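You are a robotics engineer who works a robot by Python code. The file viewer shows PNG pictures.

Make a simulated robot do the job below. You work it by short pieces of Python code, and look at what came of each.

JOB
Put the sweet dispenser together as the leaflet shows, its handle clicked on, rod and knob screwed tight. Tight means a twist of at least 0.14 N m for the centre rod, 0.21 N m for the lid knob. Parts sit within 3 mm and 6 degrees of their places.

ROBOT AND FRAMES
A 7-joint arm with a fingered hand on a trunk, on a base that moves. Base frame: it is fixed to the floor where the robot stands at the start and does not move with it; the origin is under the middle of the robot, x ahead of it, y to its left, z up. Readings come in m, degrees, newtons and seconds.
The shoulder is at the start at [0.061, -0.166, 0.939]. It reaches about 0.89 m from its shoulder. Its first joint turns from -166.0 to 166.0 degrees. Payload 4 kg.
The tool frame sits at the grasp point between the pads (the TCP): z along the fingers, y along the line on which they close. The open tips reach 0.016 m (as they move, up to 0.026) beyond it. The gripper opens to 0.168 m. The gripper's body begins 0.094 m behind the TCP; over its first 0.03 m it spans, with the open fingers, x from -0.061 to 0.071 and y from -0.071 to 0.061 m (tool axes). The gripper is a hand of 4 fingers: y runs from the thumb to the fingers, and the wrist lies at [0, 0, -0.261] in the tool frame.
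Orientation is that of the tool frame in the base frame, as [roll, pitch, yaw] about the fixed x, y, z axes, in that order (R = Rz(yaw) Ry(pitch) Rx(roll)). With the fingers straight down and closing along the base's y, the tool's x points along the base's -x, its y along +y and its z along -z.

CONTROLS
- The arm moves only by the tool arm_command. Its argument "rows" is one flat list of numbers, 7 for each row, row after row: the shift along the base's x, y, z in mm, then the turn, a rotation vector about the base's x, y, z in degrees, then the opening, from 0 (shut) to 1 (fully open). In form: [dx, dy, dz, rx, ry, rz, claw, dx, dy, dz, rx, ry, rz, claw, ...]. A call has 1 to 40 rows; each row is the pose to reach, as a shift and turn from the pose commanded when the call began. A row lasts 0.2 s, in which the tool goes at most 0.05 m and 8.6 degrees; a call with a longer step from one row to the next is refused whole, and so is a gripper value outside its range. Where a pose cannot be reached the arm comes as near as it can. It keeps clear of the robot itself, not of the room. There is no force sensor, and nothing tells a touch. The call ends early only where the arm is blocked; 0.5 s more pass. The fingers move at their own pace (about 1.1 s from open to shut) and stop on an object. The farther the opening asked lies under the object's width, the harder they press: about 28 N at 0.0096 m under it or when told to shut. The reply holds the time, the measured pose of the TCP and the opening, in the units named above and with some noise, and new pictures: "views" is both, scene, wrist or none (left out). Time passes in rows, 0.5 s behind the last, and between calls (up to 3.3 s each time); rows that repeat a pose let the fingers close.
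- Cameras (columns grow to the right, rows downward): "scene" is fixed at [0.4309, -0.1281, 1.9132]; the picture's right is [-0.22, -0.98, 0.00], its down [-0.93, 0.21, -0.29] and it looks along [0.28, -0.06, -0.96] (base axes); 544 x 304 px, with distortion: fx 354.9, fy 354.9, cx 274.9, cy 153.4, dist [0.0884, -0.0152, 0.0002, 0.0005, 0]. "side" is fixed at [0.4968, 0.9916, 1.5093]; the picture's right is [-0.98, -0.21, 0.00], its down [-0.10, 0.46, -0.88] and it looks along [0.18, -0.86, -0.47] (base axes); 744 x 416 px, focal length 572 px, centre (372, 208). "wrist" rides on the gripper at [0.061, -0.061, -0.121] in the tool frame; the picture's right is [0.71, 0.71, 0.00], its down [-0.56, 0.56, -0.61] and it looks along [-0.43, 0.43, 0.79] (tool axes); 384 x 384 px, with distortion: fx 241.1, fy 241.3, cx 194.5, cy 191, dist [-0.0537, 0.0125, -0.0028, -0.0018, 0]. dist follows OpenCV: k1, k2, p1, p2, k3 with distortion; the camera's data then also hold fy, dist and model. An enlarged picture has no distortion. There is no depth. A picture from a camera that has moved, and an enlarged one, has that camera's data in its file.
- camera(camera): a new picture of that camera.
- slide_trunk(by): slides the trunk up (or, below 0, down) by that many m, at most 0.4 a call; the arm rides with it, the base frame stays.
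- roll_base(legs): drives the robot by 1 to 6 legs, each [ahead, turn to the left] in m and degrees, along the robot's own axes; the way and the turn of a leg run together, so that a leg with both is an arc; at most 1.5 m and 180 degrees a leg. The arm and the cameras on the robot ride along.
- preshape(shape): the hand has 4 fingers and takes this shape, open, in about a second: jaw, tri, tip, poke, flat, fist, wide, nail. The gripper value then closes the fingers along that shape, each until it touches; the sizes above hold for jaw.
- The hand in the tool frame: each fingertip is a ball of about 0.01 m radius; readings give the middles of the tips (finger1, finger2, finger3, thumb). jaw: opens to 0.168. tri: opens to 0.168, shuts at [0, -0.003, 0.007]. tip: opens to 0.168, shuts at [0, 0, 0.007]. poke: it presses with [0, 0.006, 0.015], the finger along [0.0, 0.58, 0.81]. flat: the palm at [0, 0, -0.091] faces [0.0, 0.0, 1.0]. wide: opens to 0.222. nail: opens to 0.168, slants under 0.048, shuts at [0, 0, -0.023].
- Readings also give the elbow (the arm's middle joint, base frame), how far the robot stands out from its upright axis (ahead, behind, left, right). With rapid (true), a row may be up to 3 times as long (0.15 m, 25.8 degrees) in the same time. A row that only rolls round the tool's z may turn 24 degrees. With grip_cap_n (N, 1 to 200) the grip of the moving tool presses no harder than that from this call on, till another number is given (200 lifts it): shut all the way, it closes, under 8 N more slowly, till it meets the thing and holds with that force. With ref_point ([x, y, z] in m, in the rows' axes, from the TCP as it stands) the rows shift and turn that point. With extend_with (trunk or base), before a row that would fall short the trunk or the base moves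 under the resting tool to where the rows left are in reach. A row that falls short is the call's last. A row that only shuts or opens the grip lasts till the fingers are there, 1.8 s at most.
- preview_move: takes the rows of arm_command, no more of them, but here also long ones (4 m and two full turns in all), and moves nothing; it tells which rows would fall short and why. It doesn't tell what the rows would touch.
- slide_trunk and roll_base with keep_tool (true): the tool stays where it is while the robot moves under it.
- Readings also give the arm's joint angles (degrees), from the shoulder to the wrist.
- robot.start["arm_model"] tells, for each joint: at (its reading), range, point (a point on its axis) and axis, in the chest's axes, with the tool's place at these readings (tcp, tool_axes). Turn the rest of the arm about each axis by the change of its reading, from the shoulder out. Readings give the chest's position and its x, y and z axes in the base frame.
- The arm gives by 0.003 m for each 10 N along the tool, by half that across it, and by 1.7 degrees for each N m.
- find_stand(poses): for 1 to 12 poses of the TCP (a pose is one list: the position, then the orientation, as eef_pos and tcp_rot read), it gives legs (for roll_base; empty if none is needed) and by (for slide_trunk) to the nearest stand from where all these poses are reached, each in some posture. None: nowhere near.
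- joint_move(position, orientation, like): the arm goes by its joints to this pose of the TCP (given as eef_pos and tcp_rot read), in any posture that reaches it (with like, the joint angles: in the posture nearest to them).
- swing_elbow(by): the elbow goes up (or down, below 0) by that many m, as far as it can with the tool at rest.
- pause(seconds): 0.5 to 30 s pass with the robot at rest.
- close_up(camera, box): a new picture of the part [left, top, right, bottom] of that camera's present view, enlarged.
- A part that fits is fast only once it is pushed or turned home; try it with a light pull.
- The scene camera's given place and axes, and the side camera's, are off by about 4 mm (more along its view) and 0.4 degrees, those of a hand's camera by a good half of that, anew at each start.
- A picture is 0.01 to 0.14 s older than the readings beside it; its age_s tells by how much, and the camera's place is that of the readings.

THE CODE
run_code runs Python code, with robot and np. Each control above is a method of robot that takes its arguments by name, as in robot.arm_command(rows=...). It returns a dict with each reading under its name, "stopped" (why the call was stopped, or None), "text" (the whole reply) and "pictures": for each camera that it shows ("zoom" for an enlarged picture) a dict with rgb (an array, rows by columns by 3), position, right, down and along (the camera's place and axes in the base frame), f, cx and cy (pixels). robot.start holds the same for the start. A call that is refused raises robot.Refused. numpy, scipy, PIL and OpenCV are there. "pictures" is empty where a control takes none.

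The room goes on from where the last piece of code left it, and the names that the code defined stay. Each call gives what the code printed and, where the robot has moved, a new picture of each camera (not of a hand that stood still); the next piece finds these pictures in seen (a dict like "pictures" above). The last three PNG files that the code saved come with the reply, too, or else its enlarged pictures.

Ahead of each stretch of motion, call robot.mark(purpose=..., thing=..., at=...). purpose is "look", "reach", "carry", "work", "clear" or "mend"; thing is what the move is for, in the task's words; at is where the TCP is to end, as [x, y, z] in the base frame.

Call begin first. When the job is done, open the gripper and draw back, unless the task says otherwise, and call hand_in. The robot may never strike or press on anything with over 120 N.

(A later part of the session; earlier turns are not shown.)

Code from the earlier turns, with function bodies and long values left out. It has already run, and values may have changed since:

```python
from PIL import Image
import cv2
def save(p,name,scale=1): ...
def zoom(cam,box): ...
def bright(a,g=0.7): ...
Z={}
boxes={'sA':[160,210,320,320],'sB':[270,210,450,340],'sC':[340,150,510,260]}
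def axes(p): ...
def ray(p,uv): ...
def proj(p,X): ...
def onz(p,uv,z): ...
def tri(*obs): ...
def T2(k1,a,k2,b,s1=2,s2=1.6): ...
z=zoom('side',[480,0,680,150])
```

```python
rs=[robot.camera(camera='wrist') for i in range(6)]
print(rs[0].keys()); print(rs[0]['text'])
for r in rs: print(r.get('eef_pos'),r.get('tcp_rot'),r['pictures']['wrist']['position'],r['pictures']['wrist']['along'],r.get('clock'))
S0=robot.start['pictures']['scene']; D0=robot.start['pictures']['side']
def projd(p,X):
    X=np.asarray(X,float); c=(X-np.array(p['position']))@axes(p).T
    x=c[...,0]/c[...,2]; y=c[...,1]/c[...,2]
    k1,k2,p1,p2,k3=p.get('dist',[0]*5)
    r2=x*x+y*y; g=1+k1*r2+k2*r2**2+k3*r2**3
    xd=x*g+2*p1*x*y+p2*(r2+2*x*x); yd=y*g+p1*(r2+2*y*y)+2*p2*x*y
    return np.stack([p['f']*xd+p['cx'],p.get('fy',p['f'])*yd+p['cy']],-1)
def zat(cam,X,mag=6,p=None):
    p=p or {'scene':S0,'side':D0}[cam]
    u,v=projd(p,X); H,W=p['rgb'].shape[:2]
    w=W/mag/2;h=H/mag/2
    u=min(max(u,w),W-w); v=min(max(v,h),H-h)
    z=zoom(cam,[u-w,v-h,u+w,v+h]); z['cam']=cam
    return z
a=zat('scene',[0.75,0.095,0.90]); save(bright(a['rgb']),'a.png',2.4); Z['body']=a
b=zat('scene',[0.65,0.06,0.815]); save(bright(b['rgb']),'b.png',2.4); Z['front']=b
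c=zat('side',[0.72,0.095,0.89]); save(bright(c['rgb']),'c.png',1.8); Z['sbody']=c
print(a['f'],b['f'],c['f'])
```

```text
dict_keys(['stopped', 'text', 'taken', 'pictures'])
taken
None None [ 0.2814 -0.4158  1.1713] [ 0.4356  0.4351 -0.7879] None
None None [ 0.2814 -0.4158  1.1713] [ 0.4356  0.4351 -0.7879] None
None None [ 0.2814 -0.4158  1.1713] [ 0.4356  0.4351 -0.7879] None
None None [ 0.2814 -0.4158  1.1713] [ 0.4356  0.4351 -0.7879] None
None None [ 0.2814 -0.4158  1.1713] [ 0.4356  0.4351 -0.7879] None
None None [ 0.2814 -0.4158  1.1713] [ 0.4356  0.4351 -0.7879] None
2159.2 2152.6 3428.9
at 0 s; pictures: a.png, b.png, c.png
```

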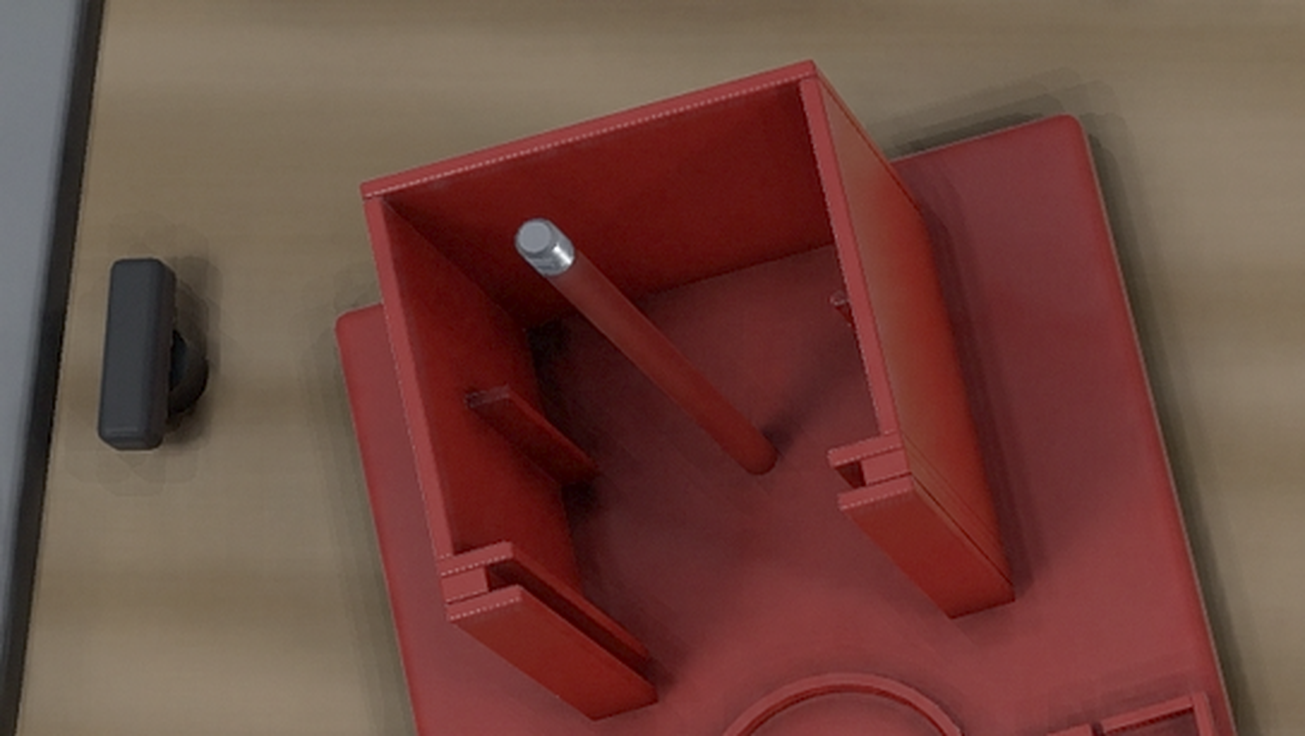

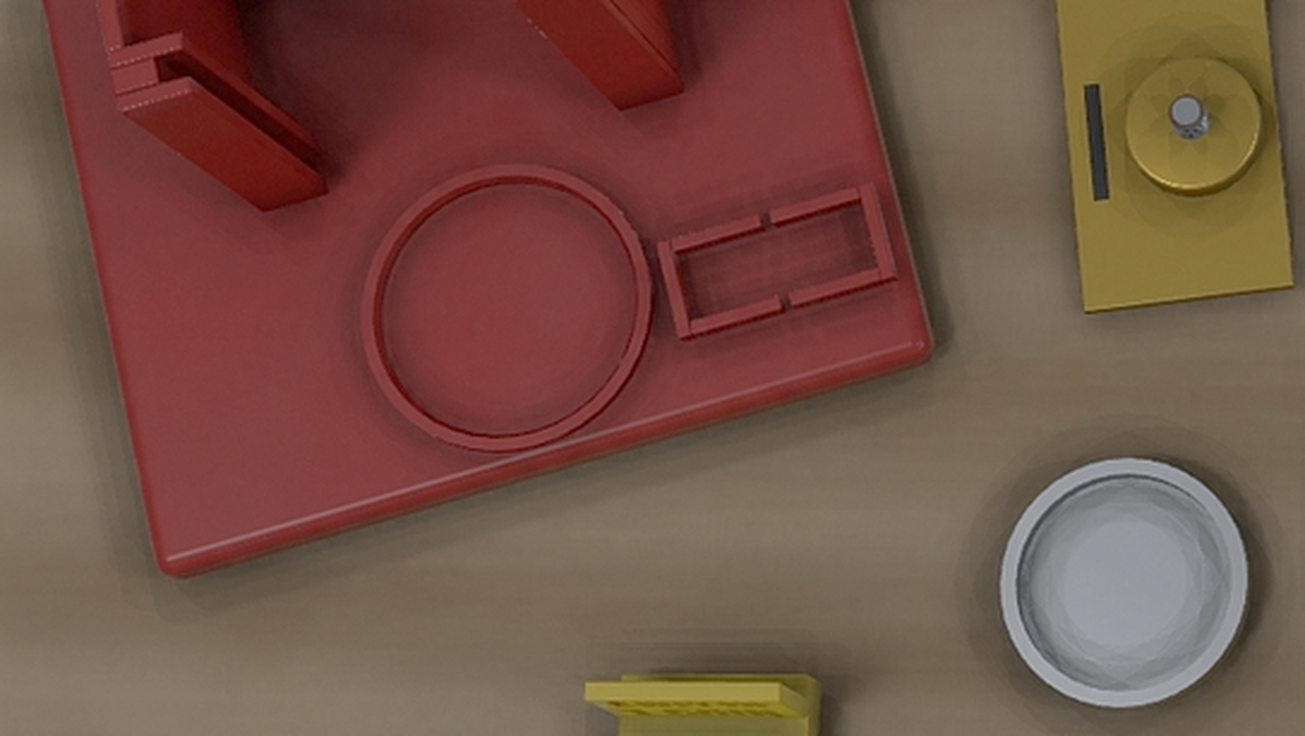

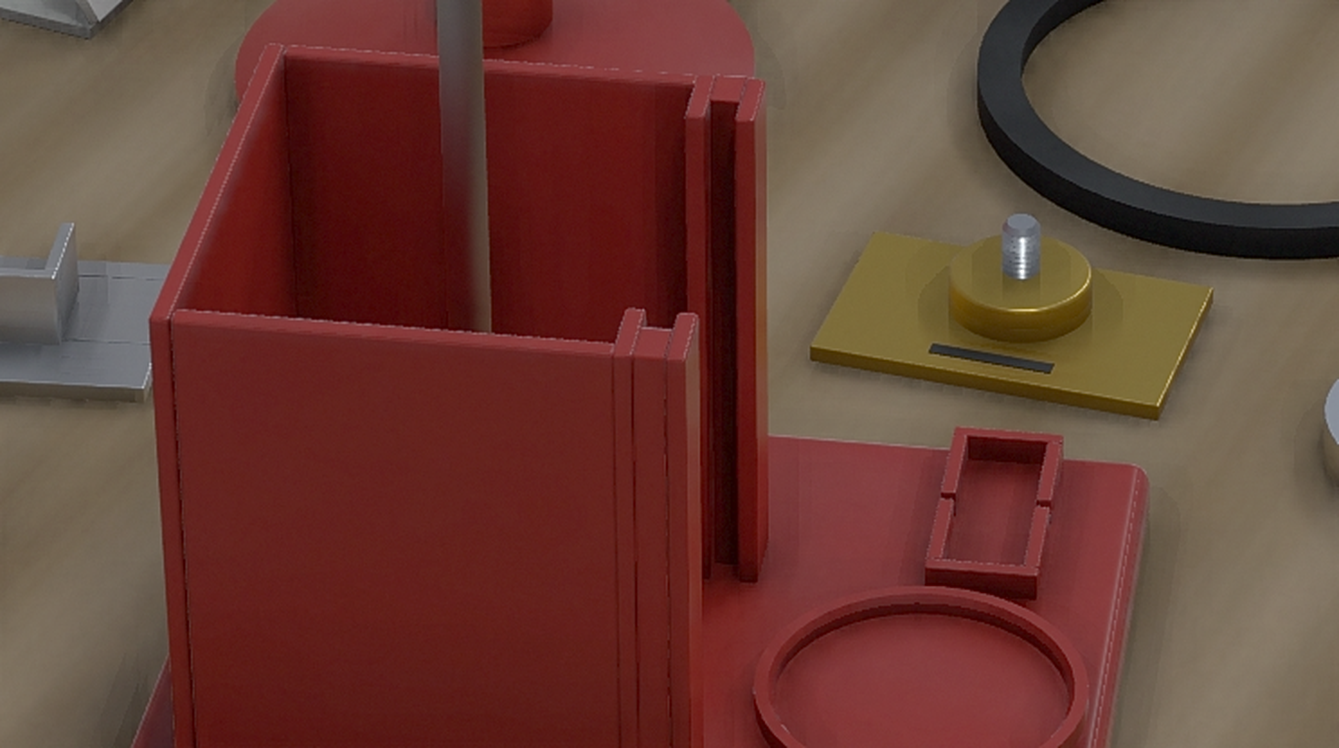

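```python
ZT=0.803
approx={
'sign':onz(Z['C'],(318,265),0.815),
'dish':onz(Z['C'],(409,237),0.812),
'box':onz(Z['D'],(398,255),0.84),
'chute':onz(Z['B'],(402,126),0.81),
'gold':np.array([0.681,-0.058,0.81]),
'handle':onz(Z['C'],(118,72),0.815),
'hopper':onz(Z['A'],(343,118),0.815),
'blue':onz(Z['A'],(143,142),0.81),
'gasket':onz(Z['E'],(370,118),0.808),
'wheel':np.array([0.57,-0.2947,0.82]),
'green':np.array([0.4701,-0.5615,0.815]),
'rack':np.array([0.905,0.115,0.84]),
'crod':np.array([0.8926,0.06,0.88]),
'glass':onz(Z['D'],(348,120),0.865),
'ring':onz(Z['F'],(315,173),0.812),
'lid':np.array([0.8084,-0.1249,0.82]),
'rodtop':np.array([0.7545,0.0925,0.96]),
'basefront':np.array([0.65,0.09,0.815]),
}
P0={}
for k,X in approx.items():
    P0[k]={c:zat(c,X) for c in ('scene','side')}
    print(k,X)
def pair(k,name):
    a=bright(P0[k]['scene']['rgb']);b=bright(P0[k]['side']['rgb'])
    a=cv2.resize(a,None,fx=2,fy=2,interpolation=cv2.INTER_CUBIC)
    b=cv2.resize(b,None,fx=1.5,fy=1.5,interpolation=cv2.INTER_CUBIC)
    W=max(a.shape[1],b.shape[1])
    o=np.zeros((a.shape[0]+b.shape[0],W,3),np.uint8);o[:a.shape[0],:a.shape[1]]=a;o[a.shape[0]:,:b.shape[1]]=b
    Image.fromarray(o).save(name)
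pair('sign','a.png');pair('chute','b.png');pair('handle','c.png')
```

```text
sign [0.5764 0.057  0.815 ]
dish [ 0.5841 -0.0306  0.812 ]
box [ 0.666  -0.2914  0.84  ]
chute [ 0.8817 -0.0147  0.81  ]
gold [ 0.681 -0.058  0.81 ]
handle [0.8034 0.2193 0.815 ]
hopper [ 1.0334 -0.0168  0.815 ]
blue [1.0477 0.1212 0.81  ]
gasket [ 0.6401 -0.1582  0.808 ]
wheel [ 0.57   -0.2947  0.82  ]
green [ 0.4701 -0.5615  0.815 ]
rack [0.905 0.115 0.84 ]
crod [0.8926 0.06   0.88  ]
glass [ 0.7684 -0.2764  0.865 ]
ring [ 0.5323 -0.4526  0.812 ]
lid [ 0.8084 -0.1249  0.82  ]
rodtop [0.7545 0.0925 0.96  ]
basefront [0.65  0.09  0.815]
at 0 s; pictures: a.png, b.png, c.png
```

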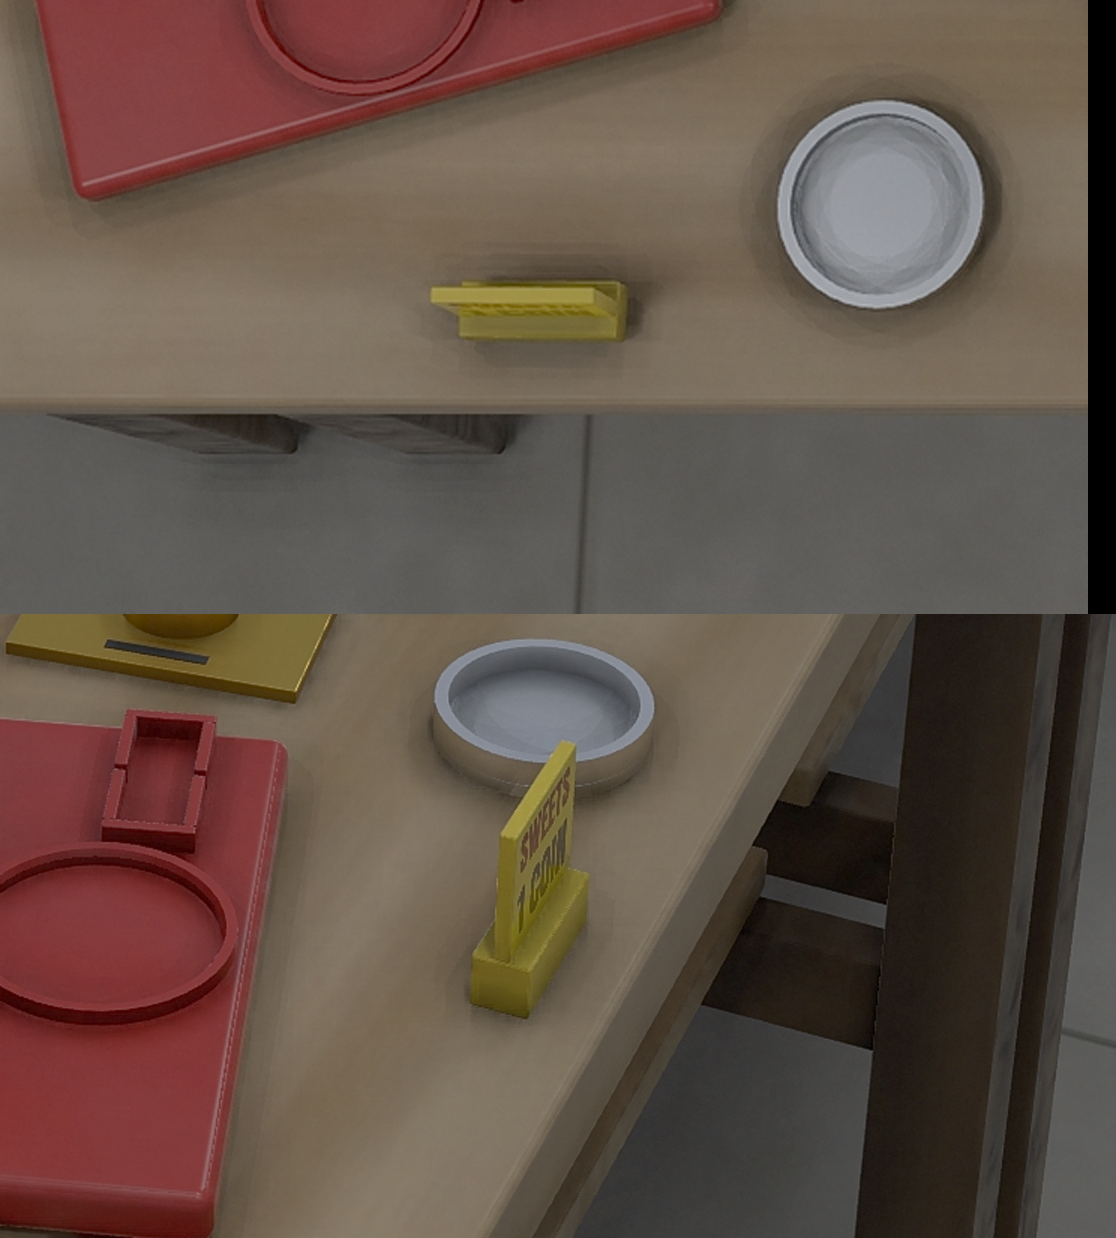

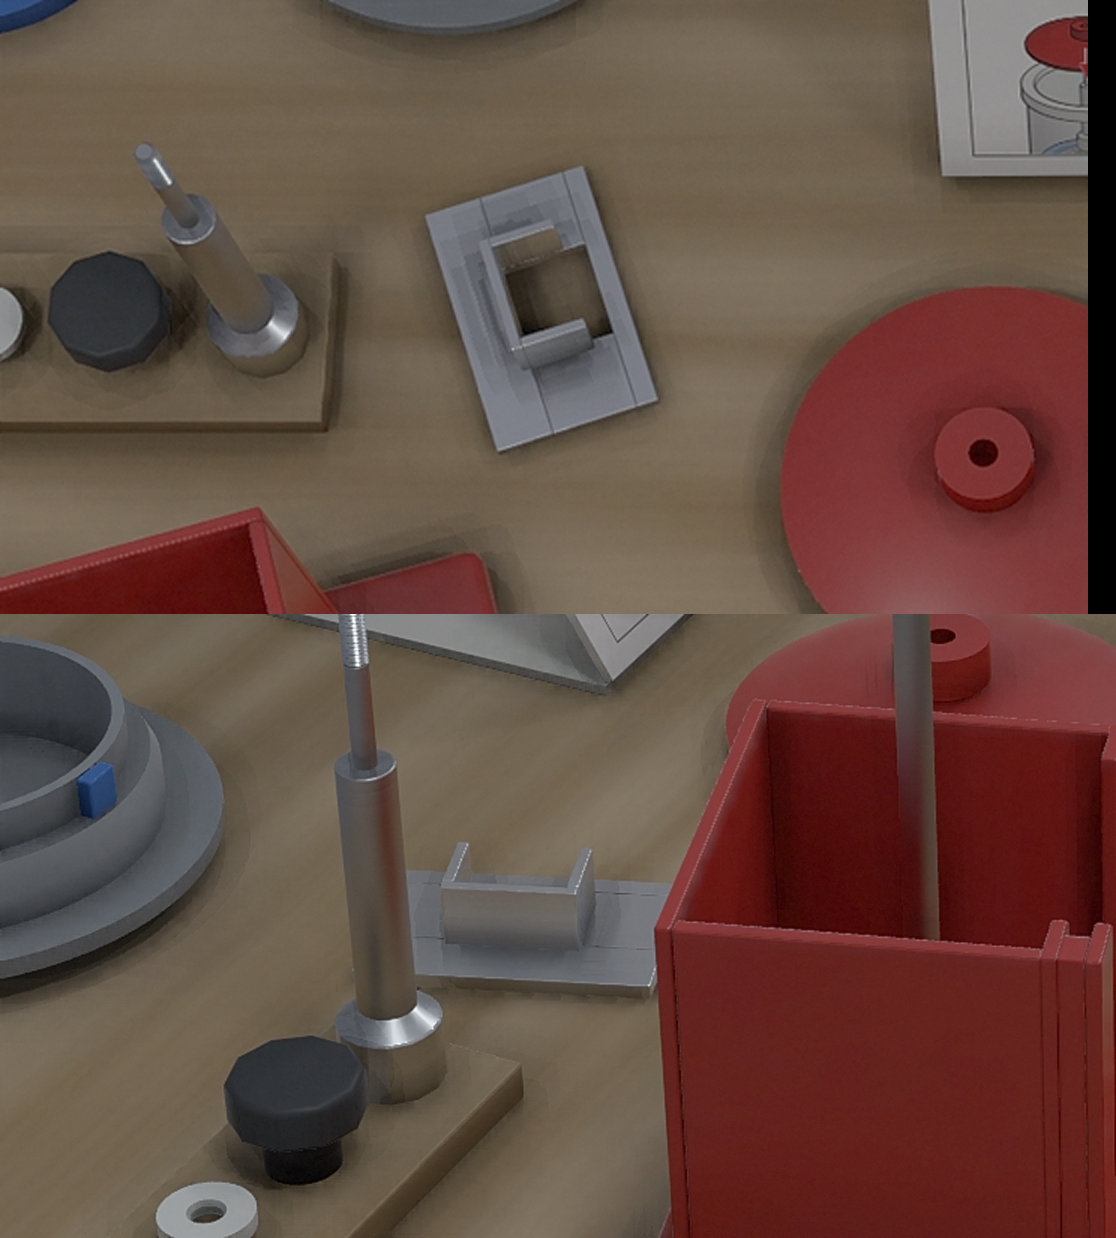

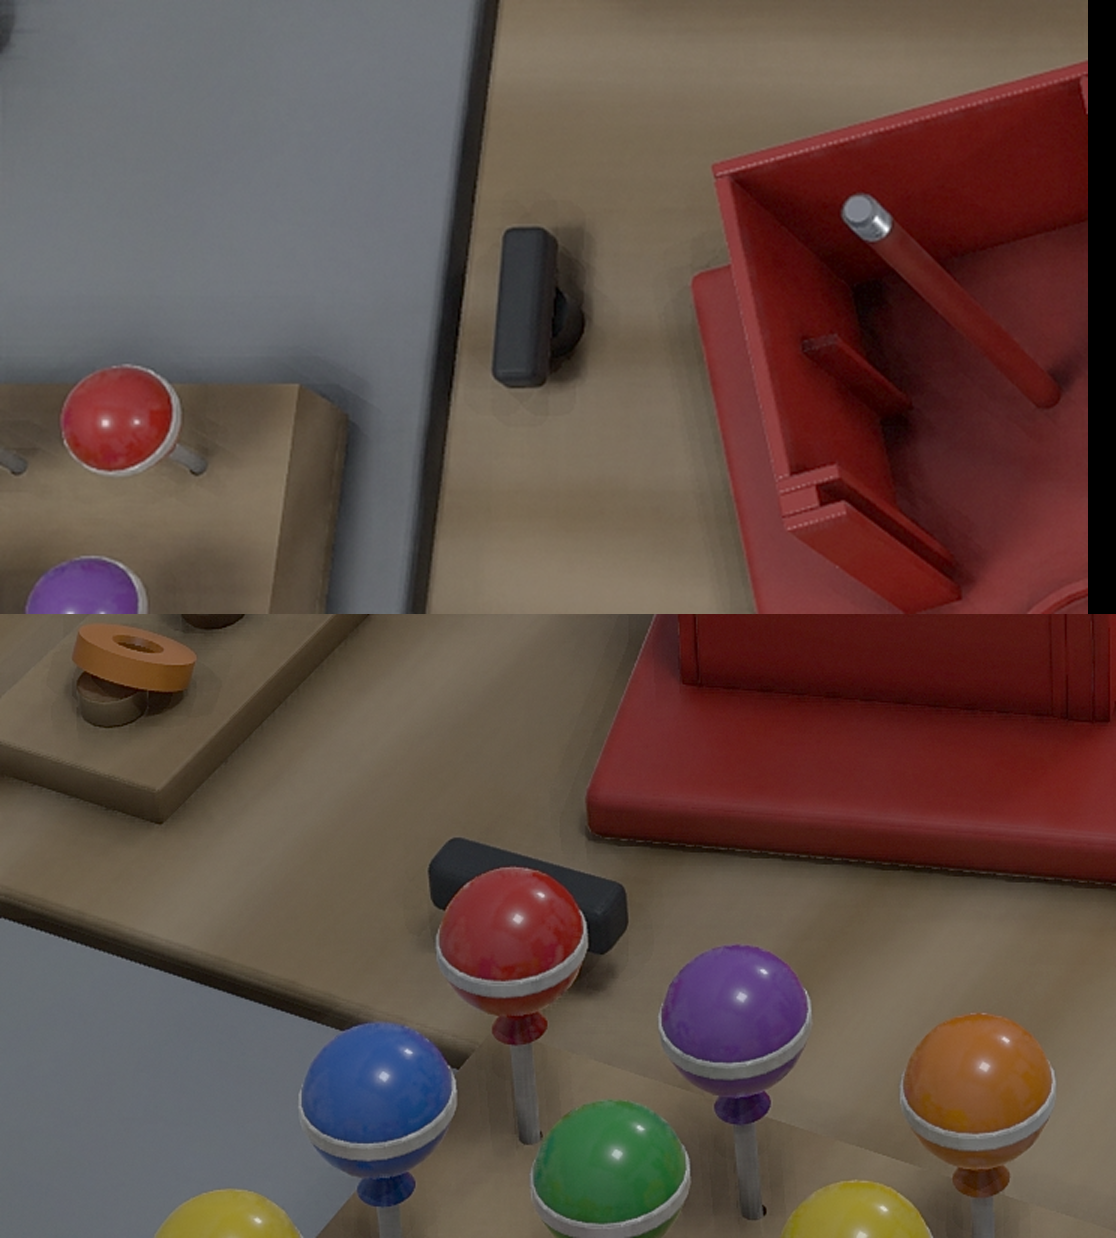

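```python
pair('hopper','a.png');pair('blue','b.png');pair('rack','c.png')
```

```text
at 0 s; pictures: a.png, b.png, c.png
```

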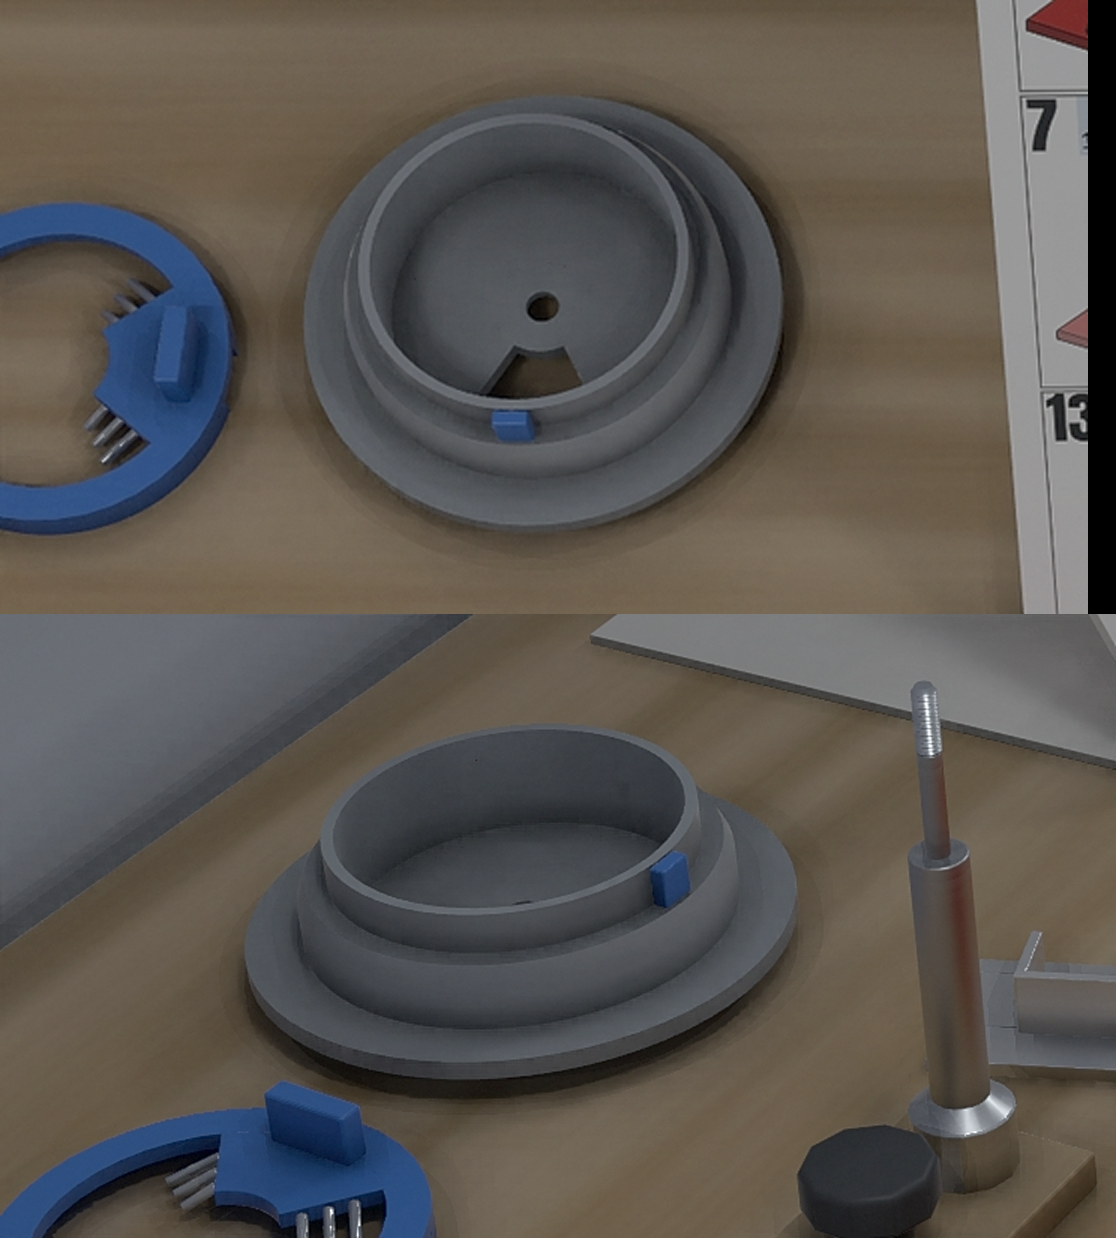

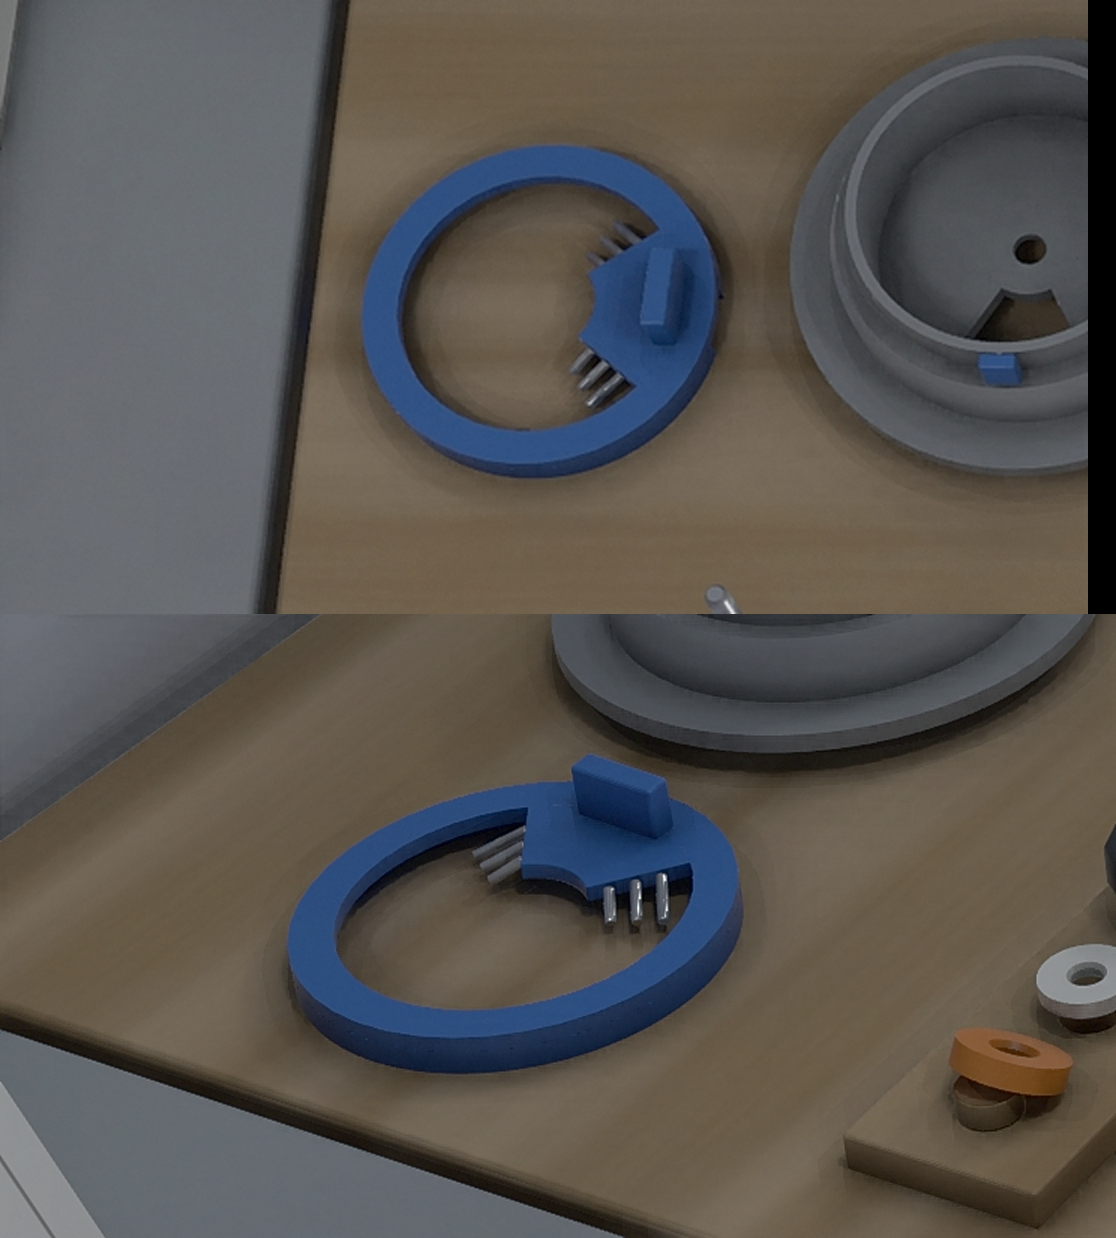

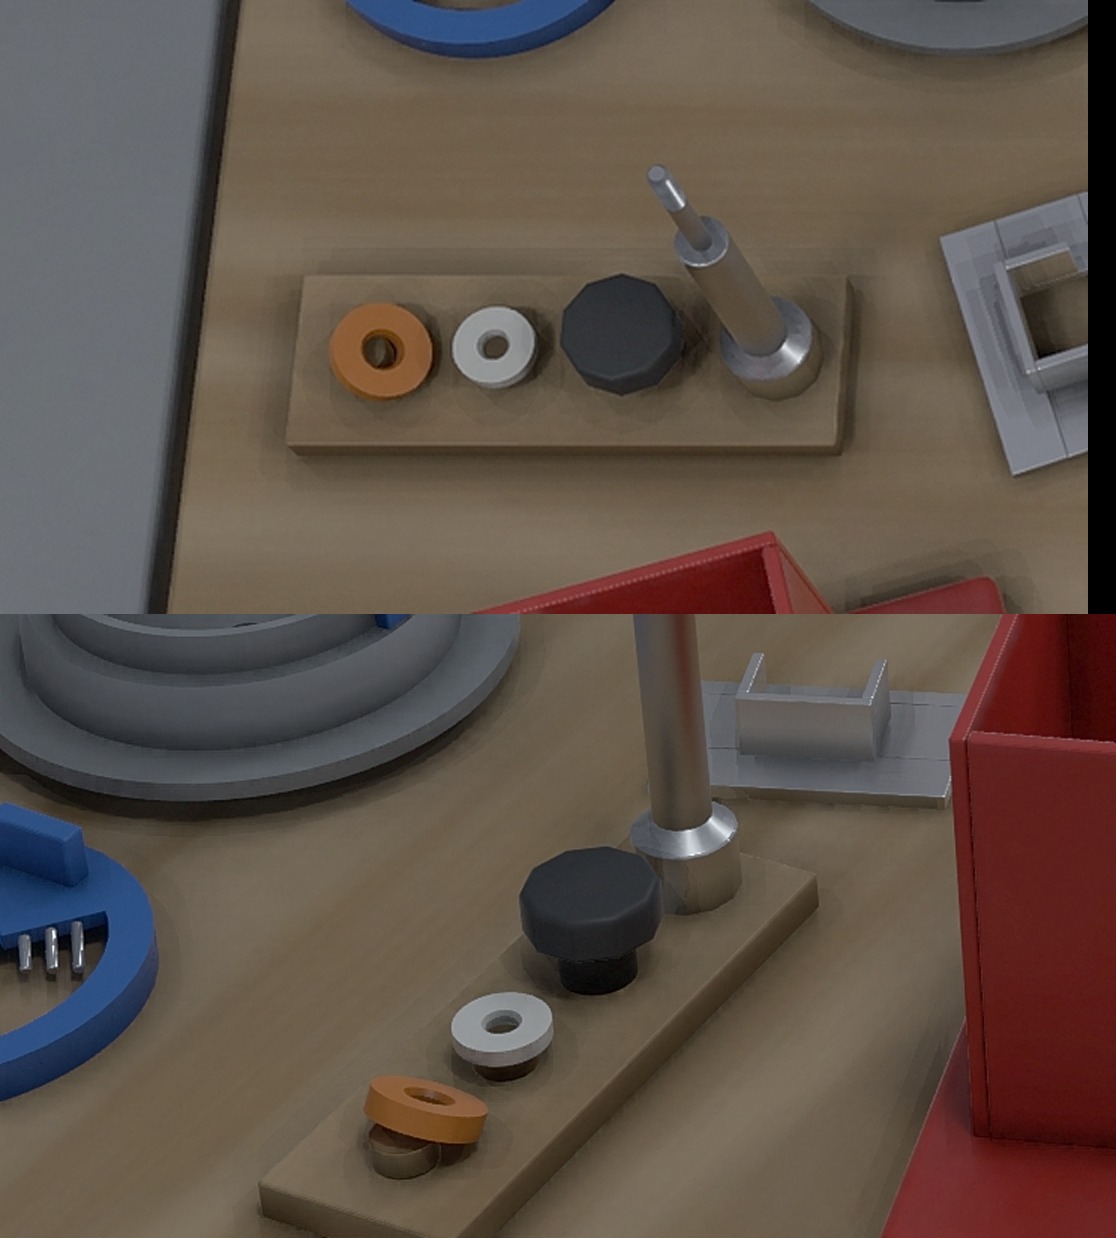

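```python
pair('box','a.png');pair('wheel','b.png');pair('ring','c.png')
```

```text
at 0 s; pictures: a.png, b.png, c.png
```

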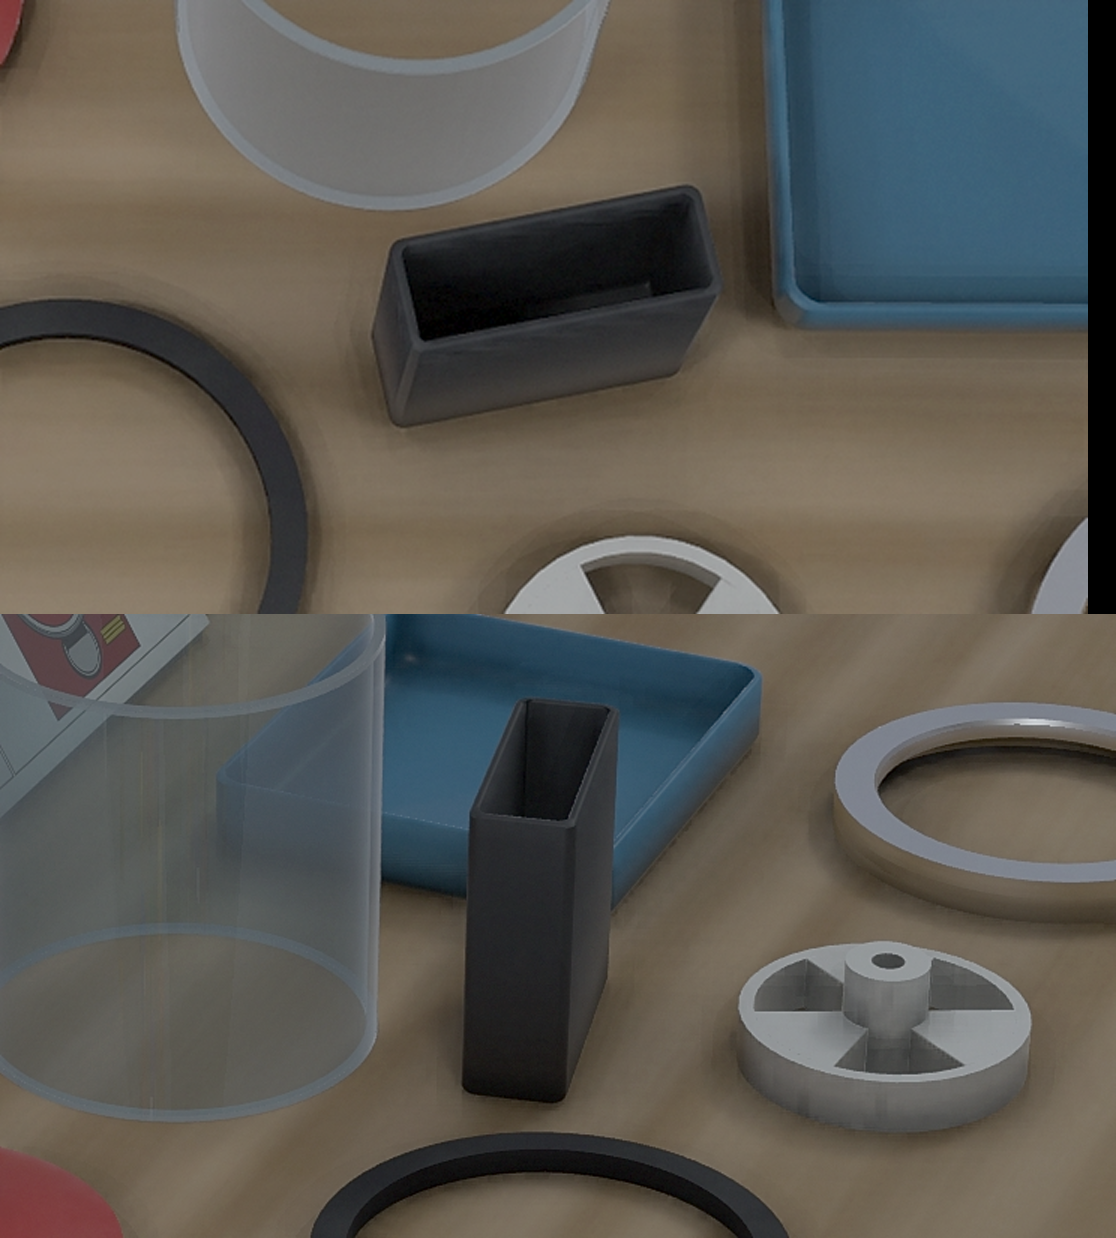

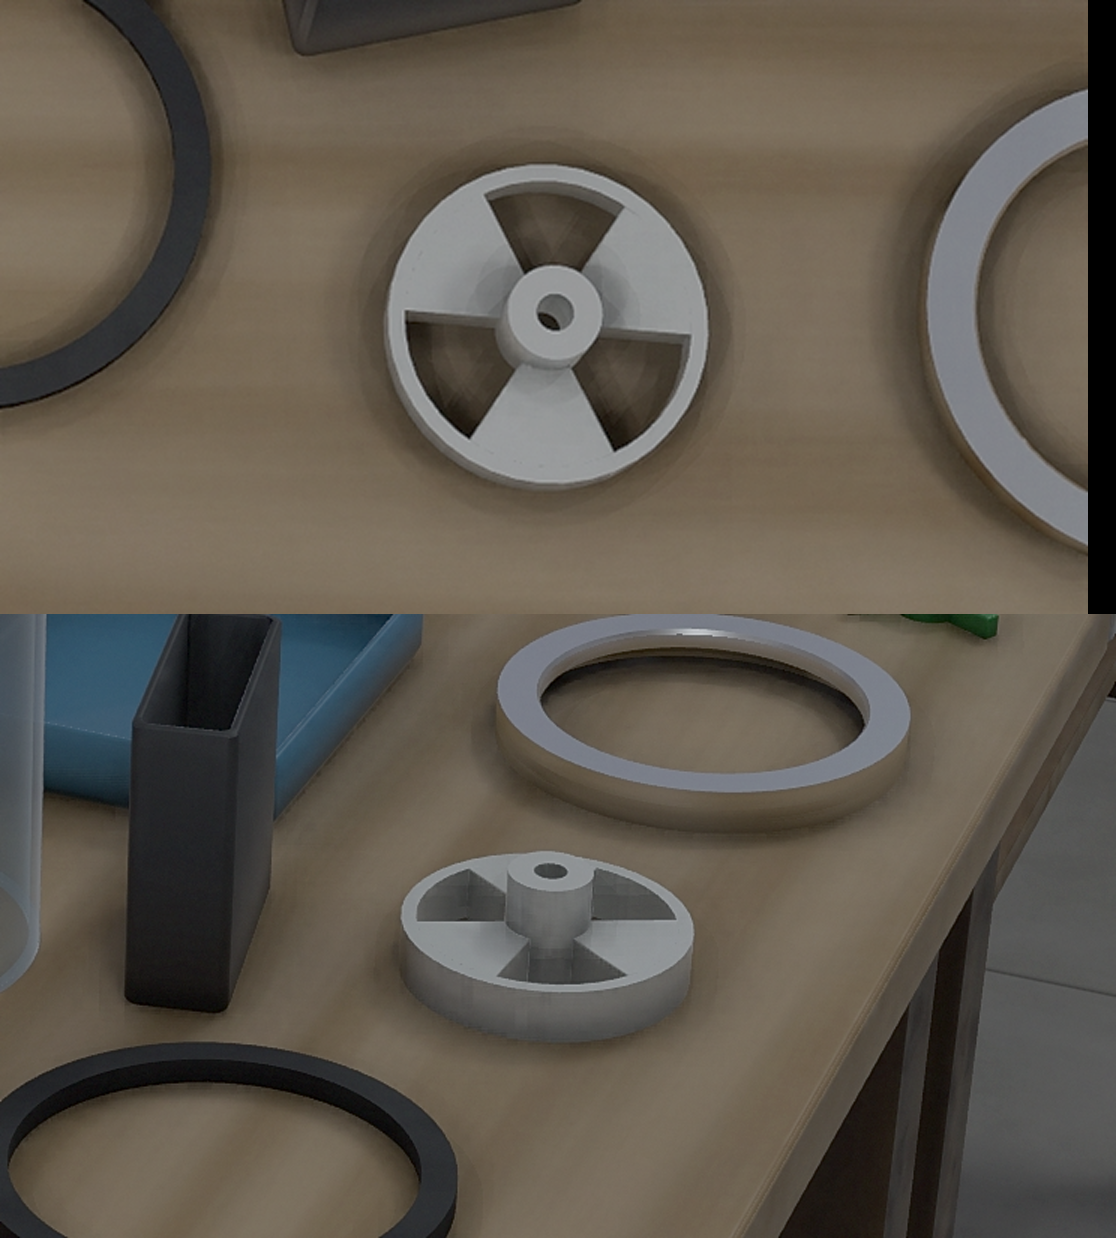

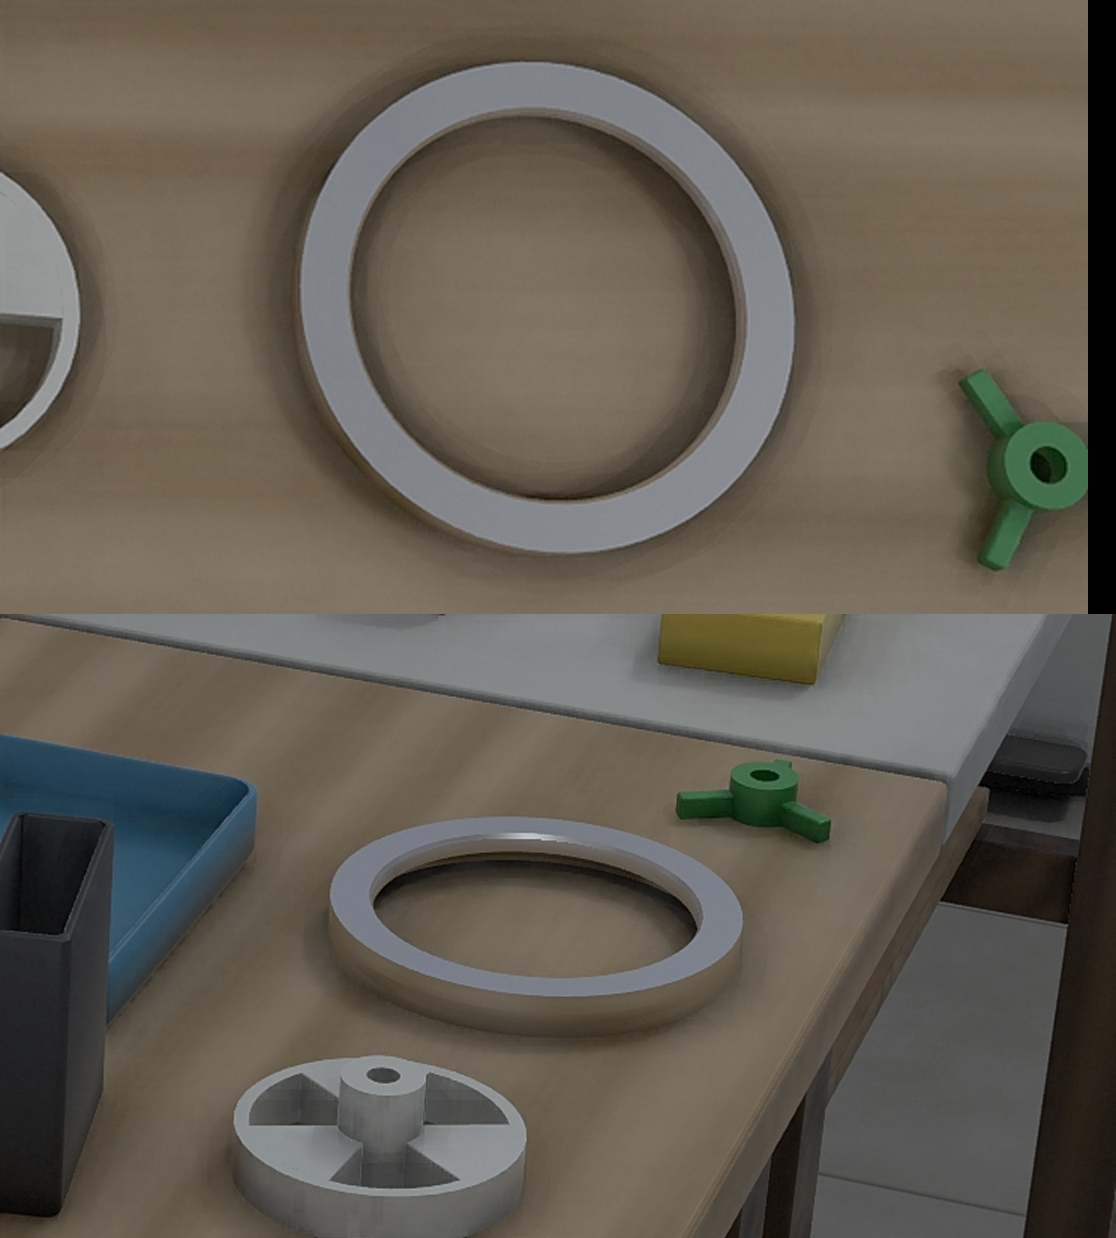

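```python
pair('green','a.png');pair('lid','b.png');pair('rodtop','c.png')
```

```text
at 0 s; pictures: a.png, b.png, c.png
```

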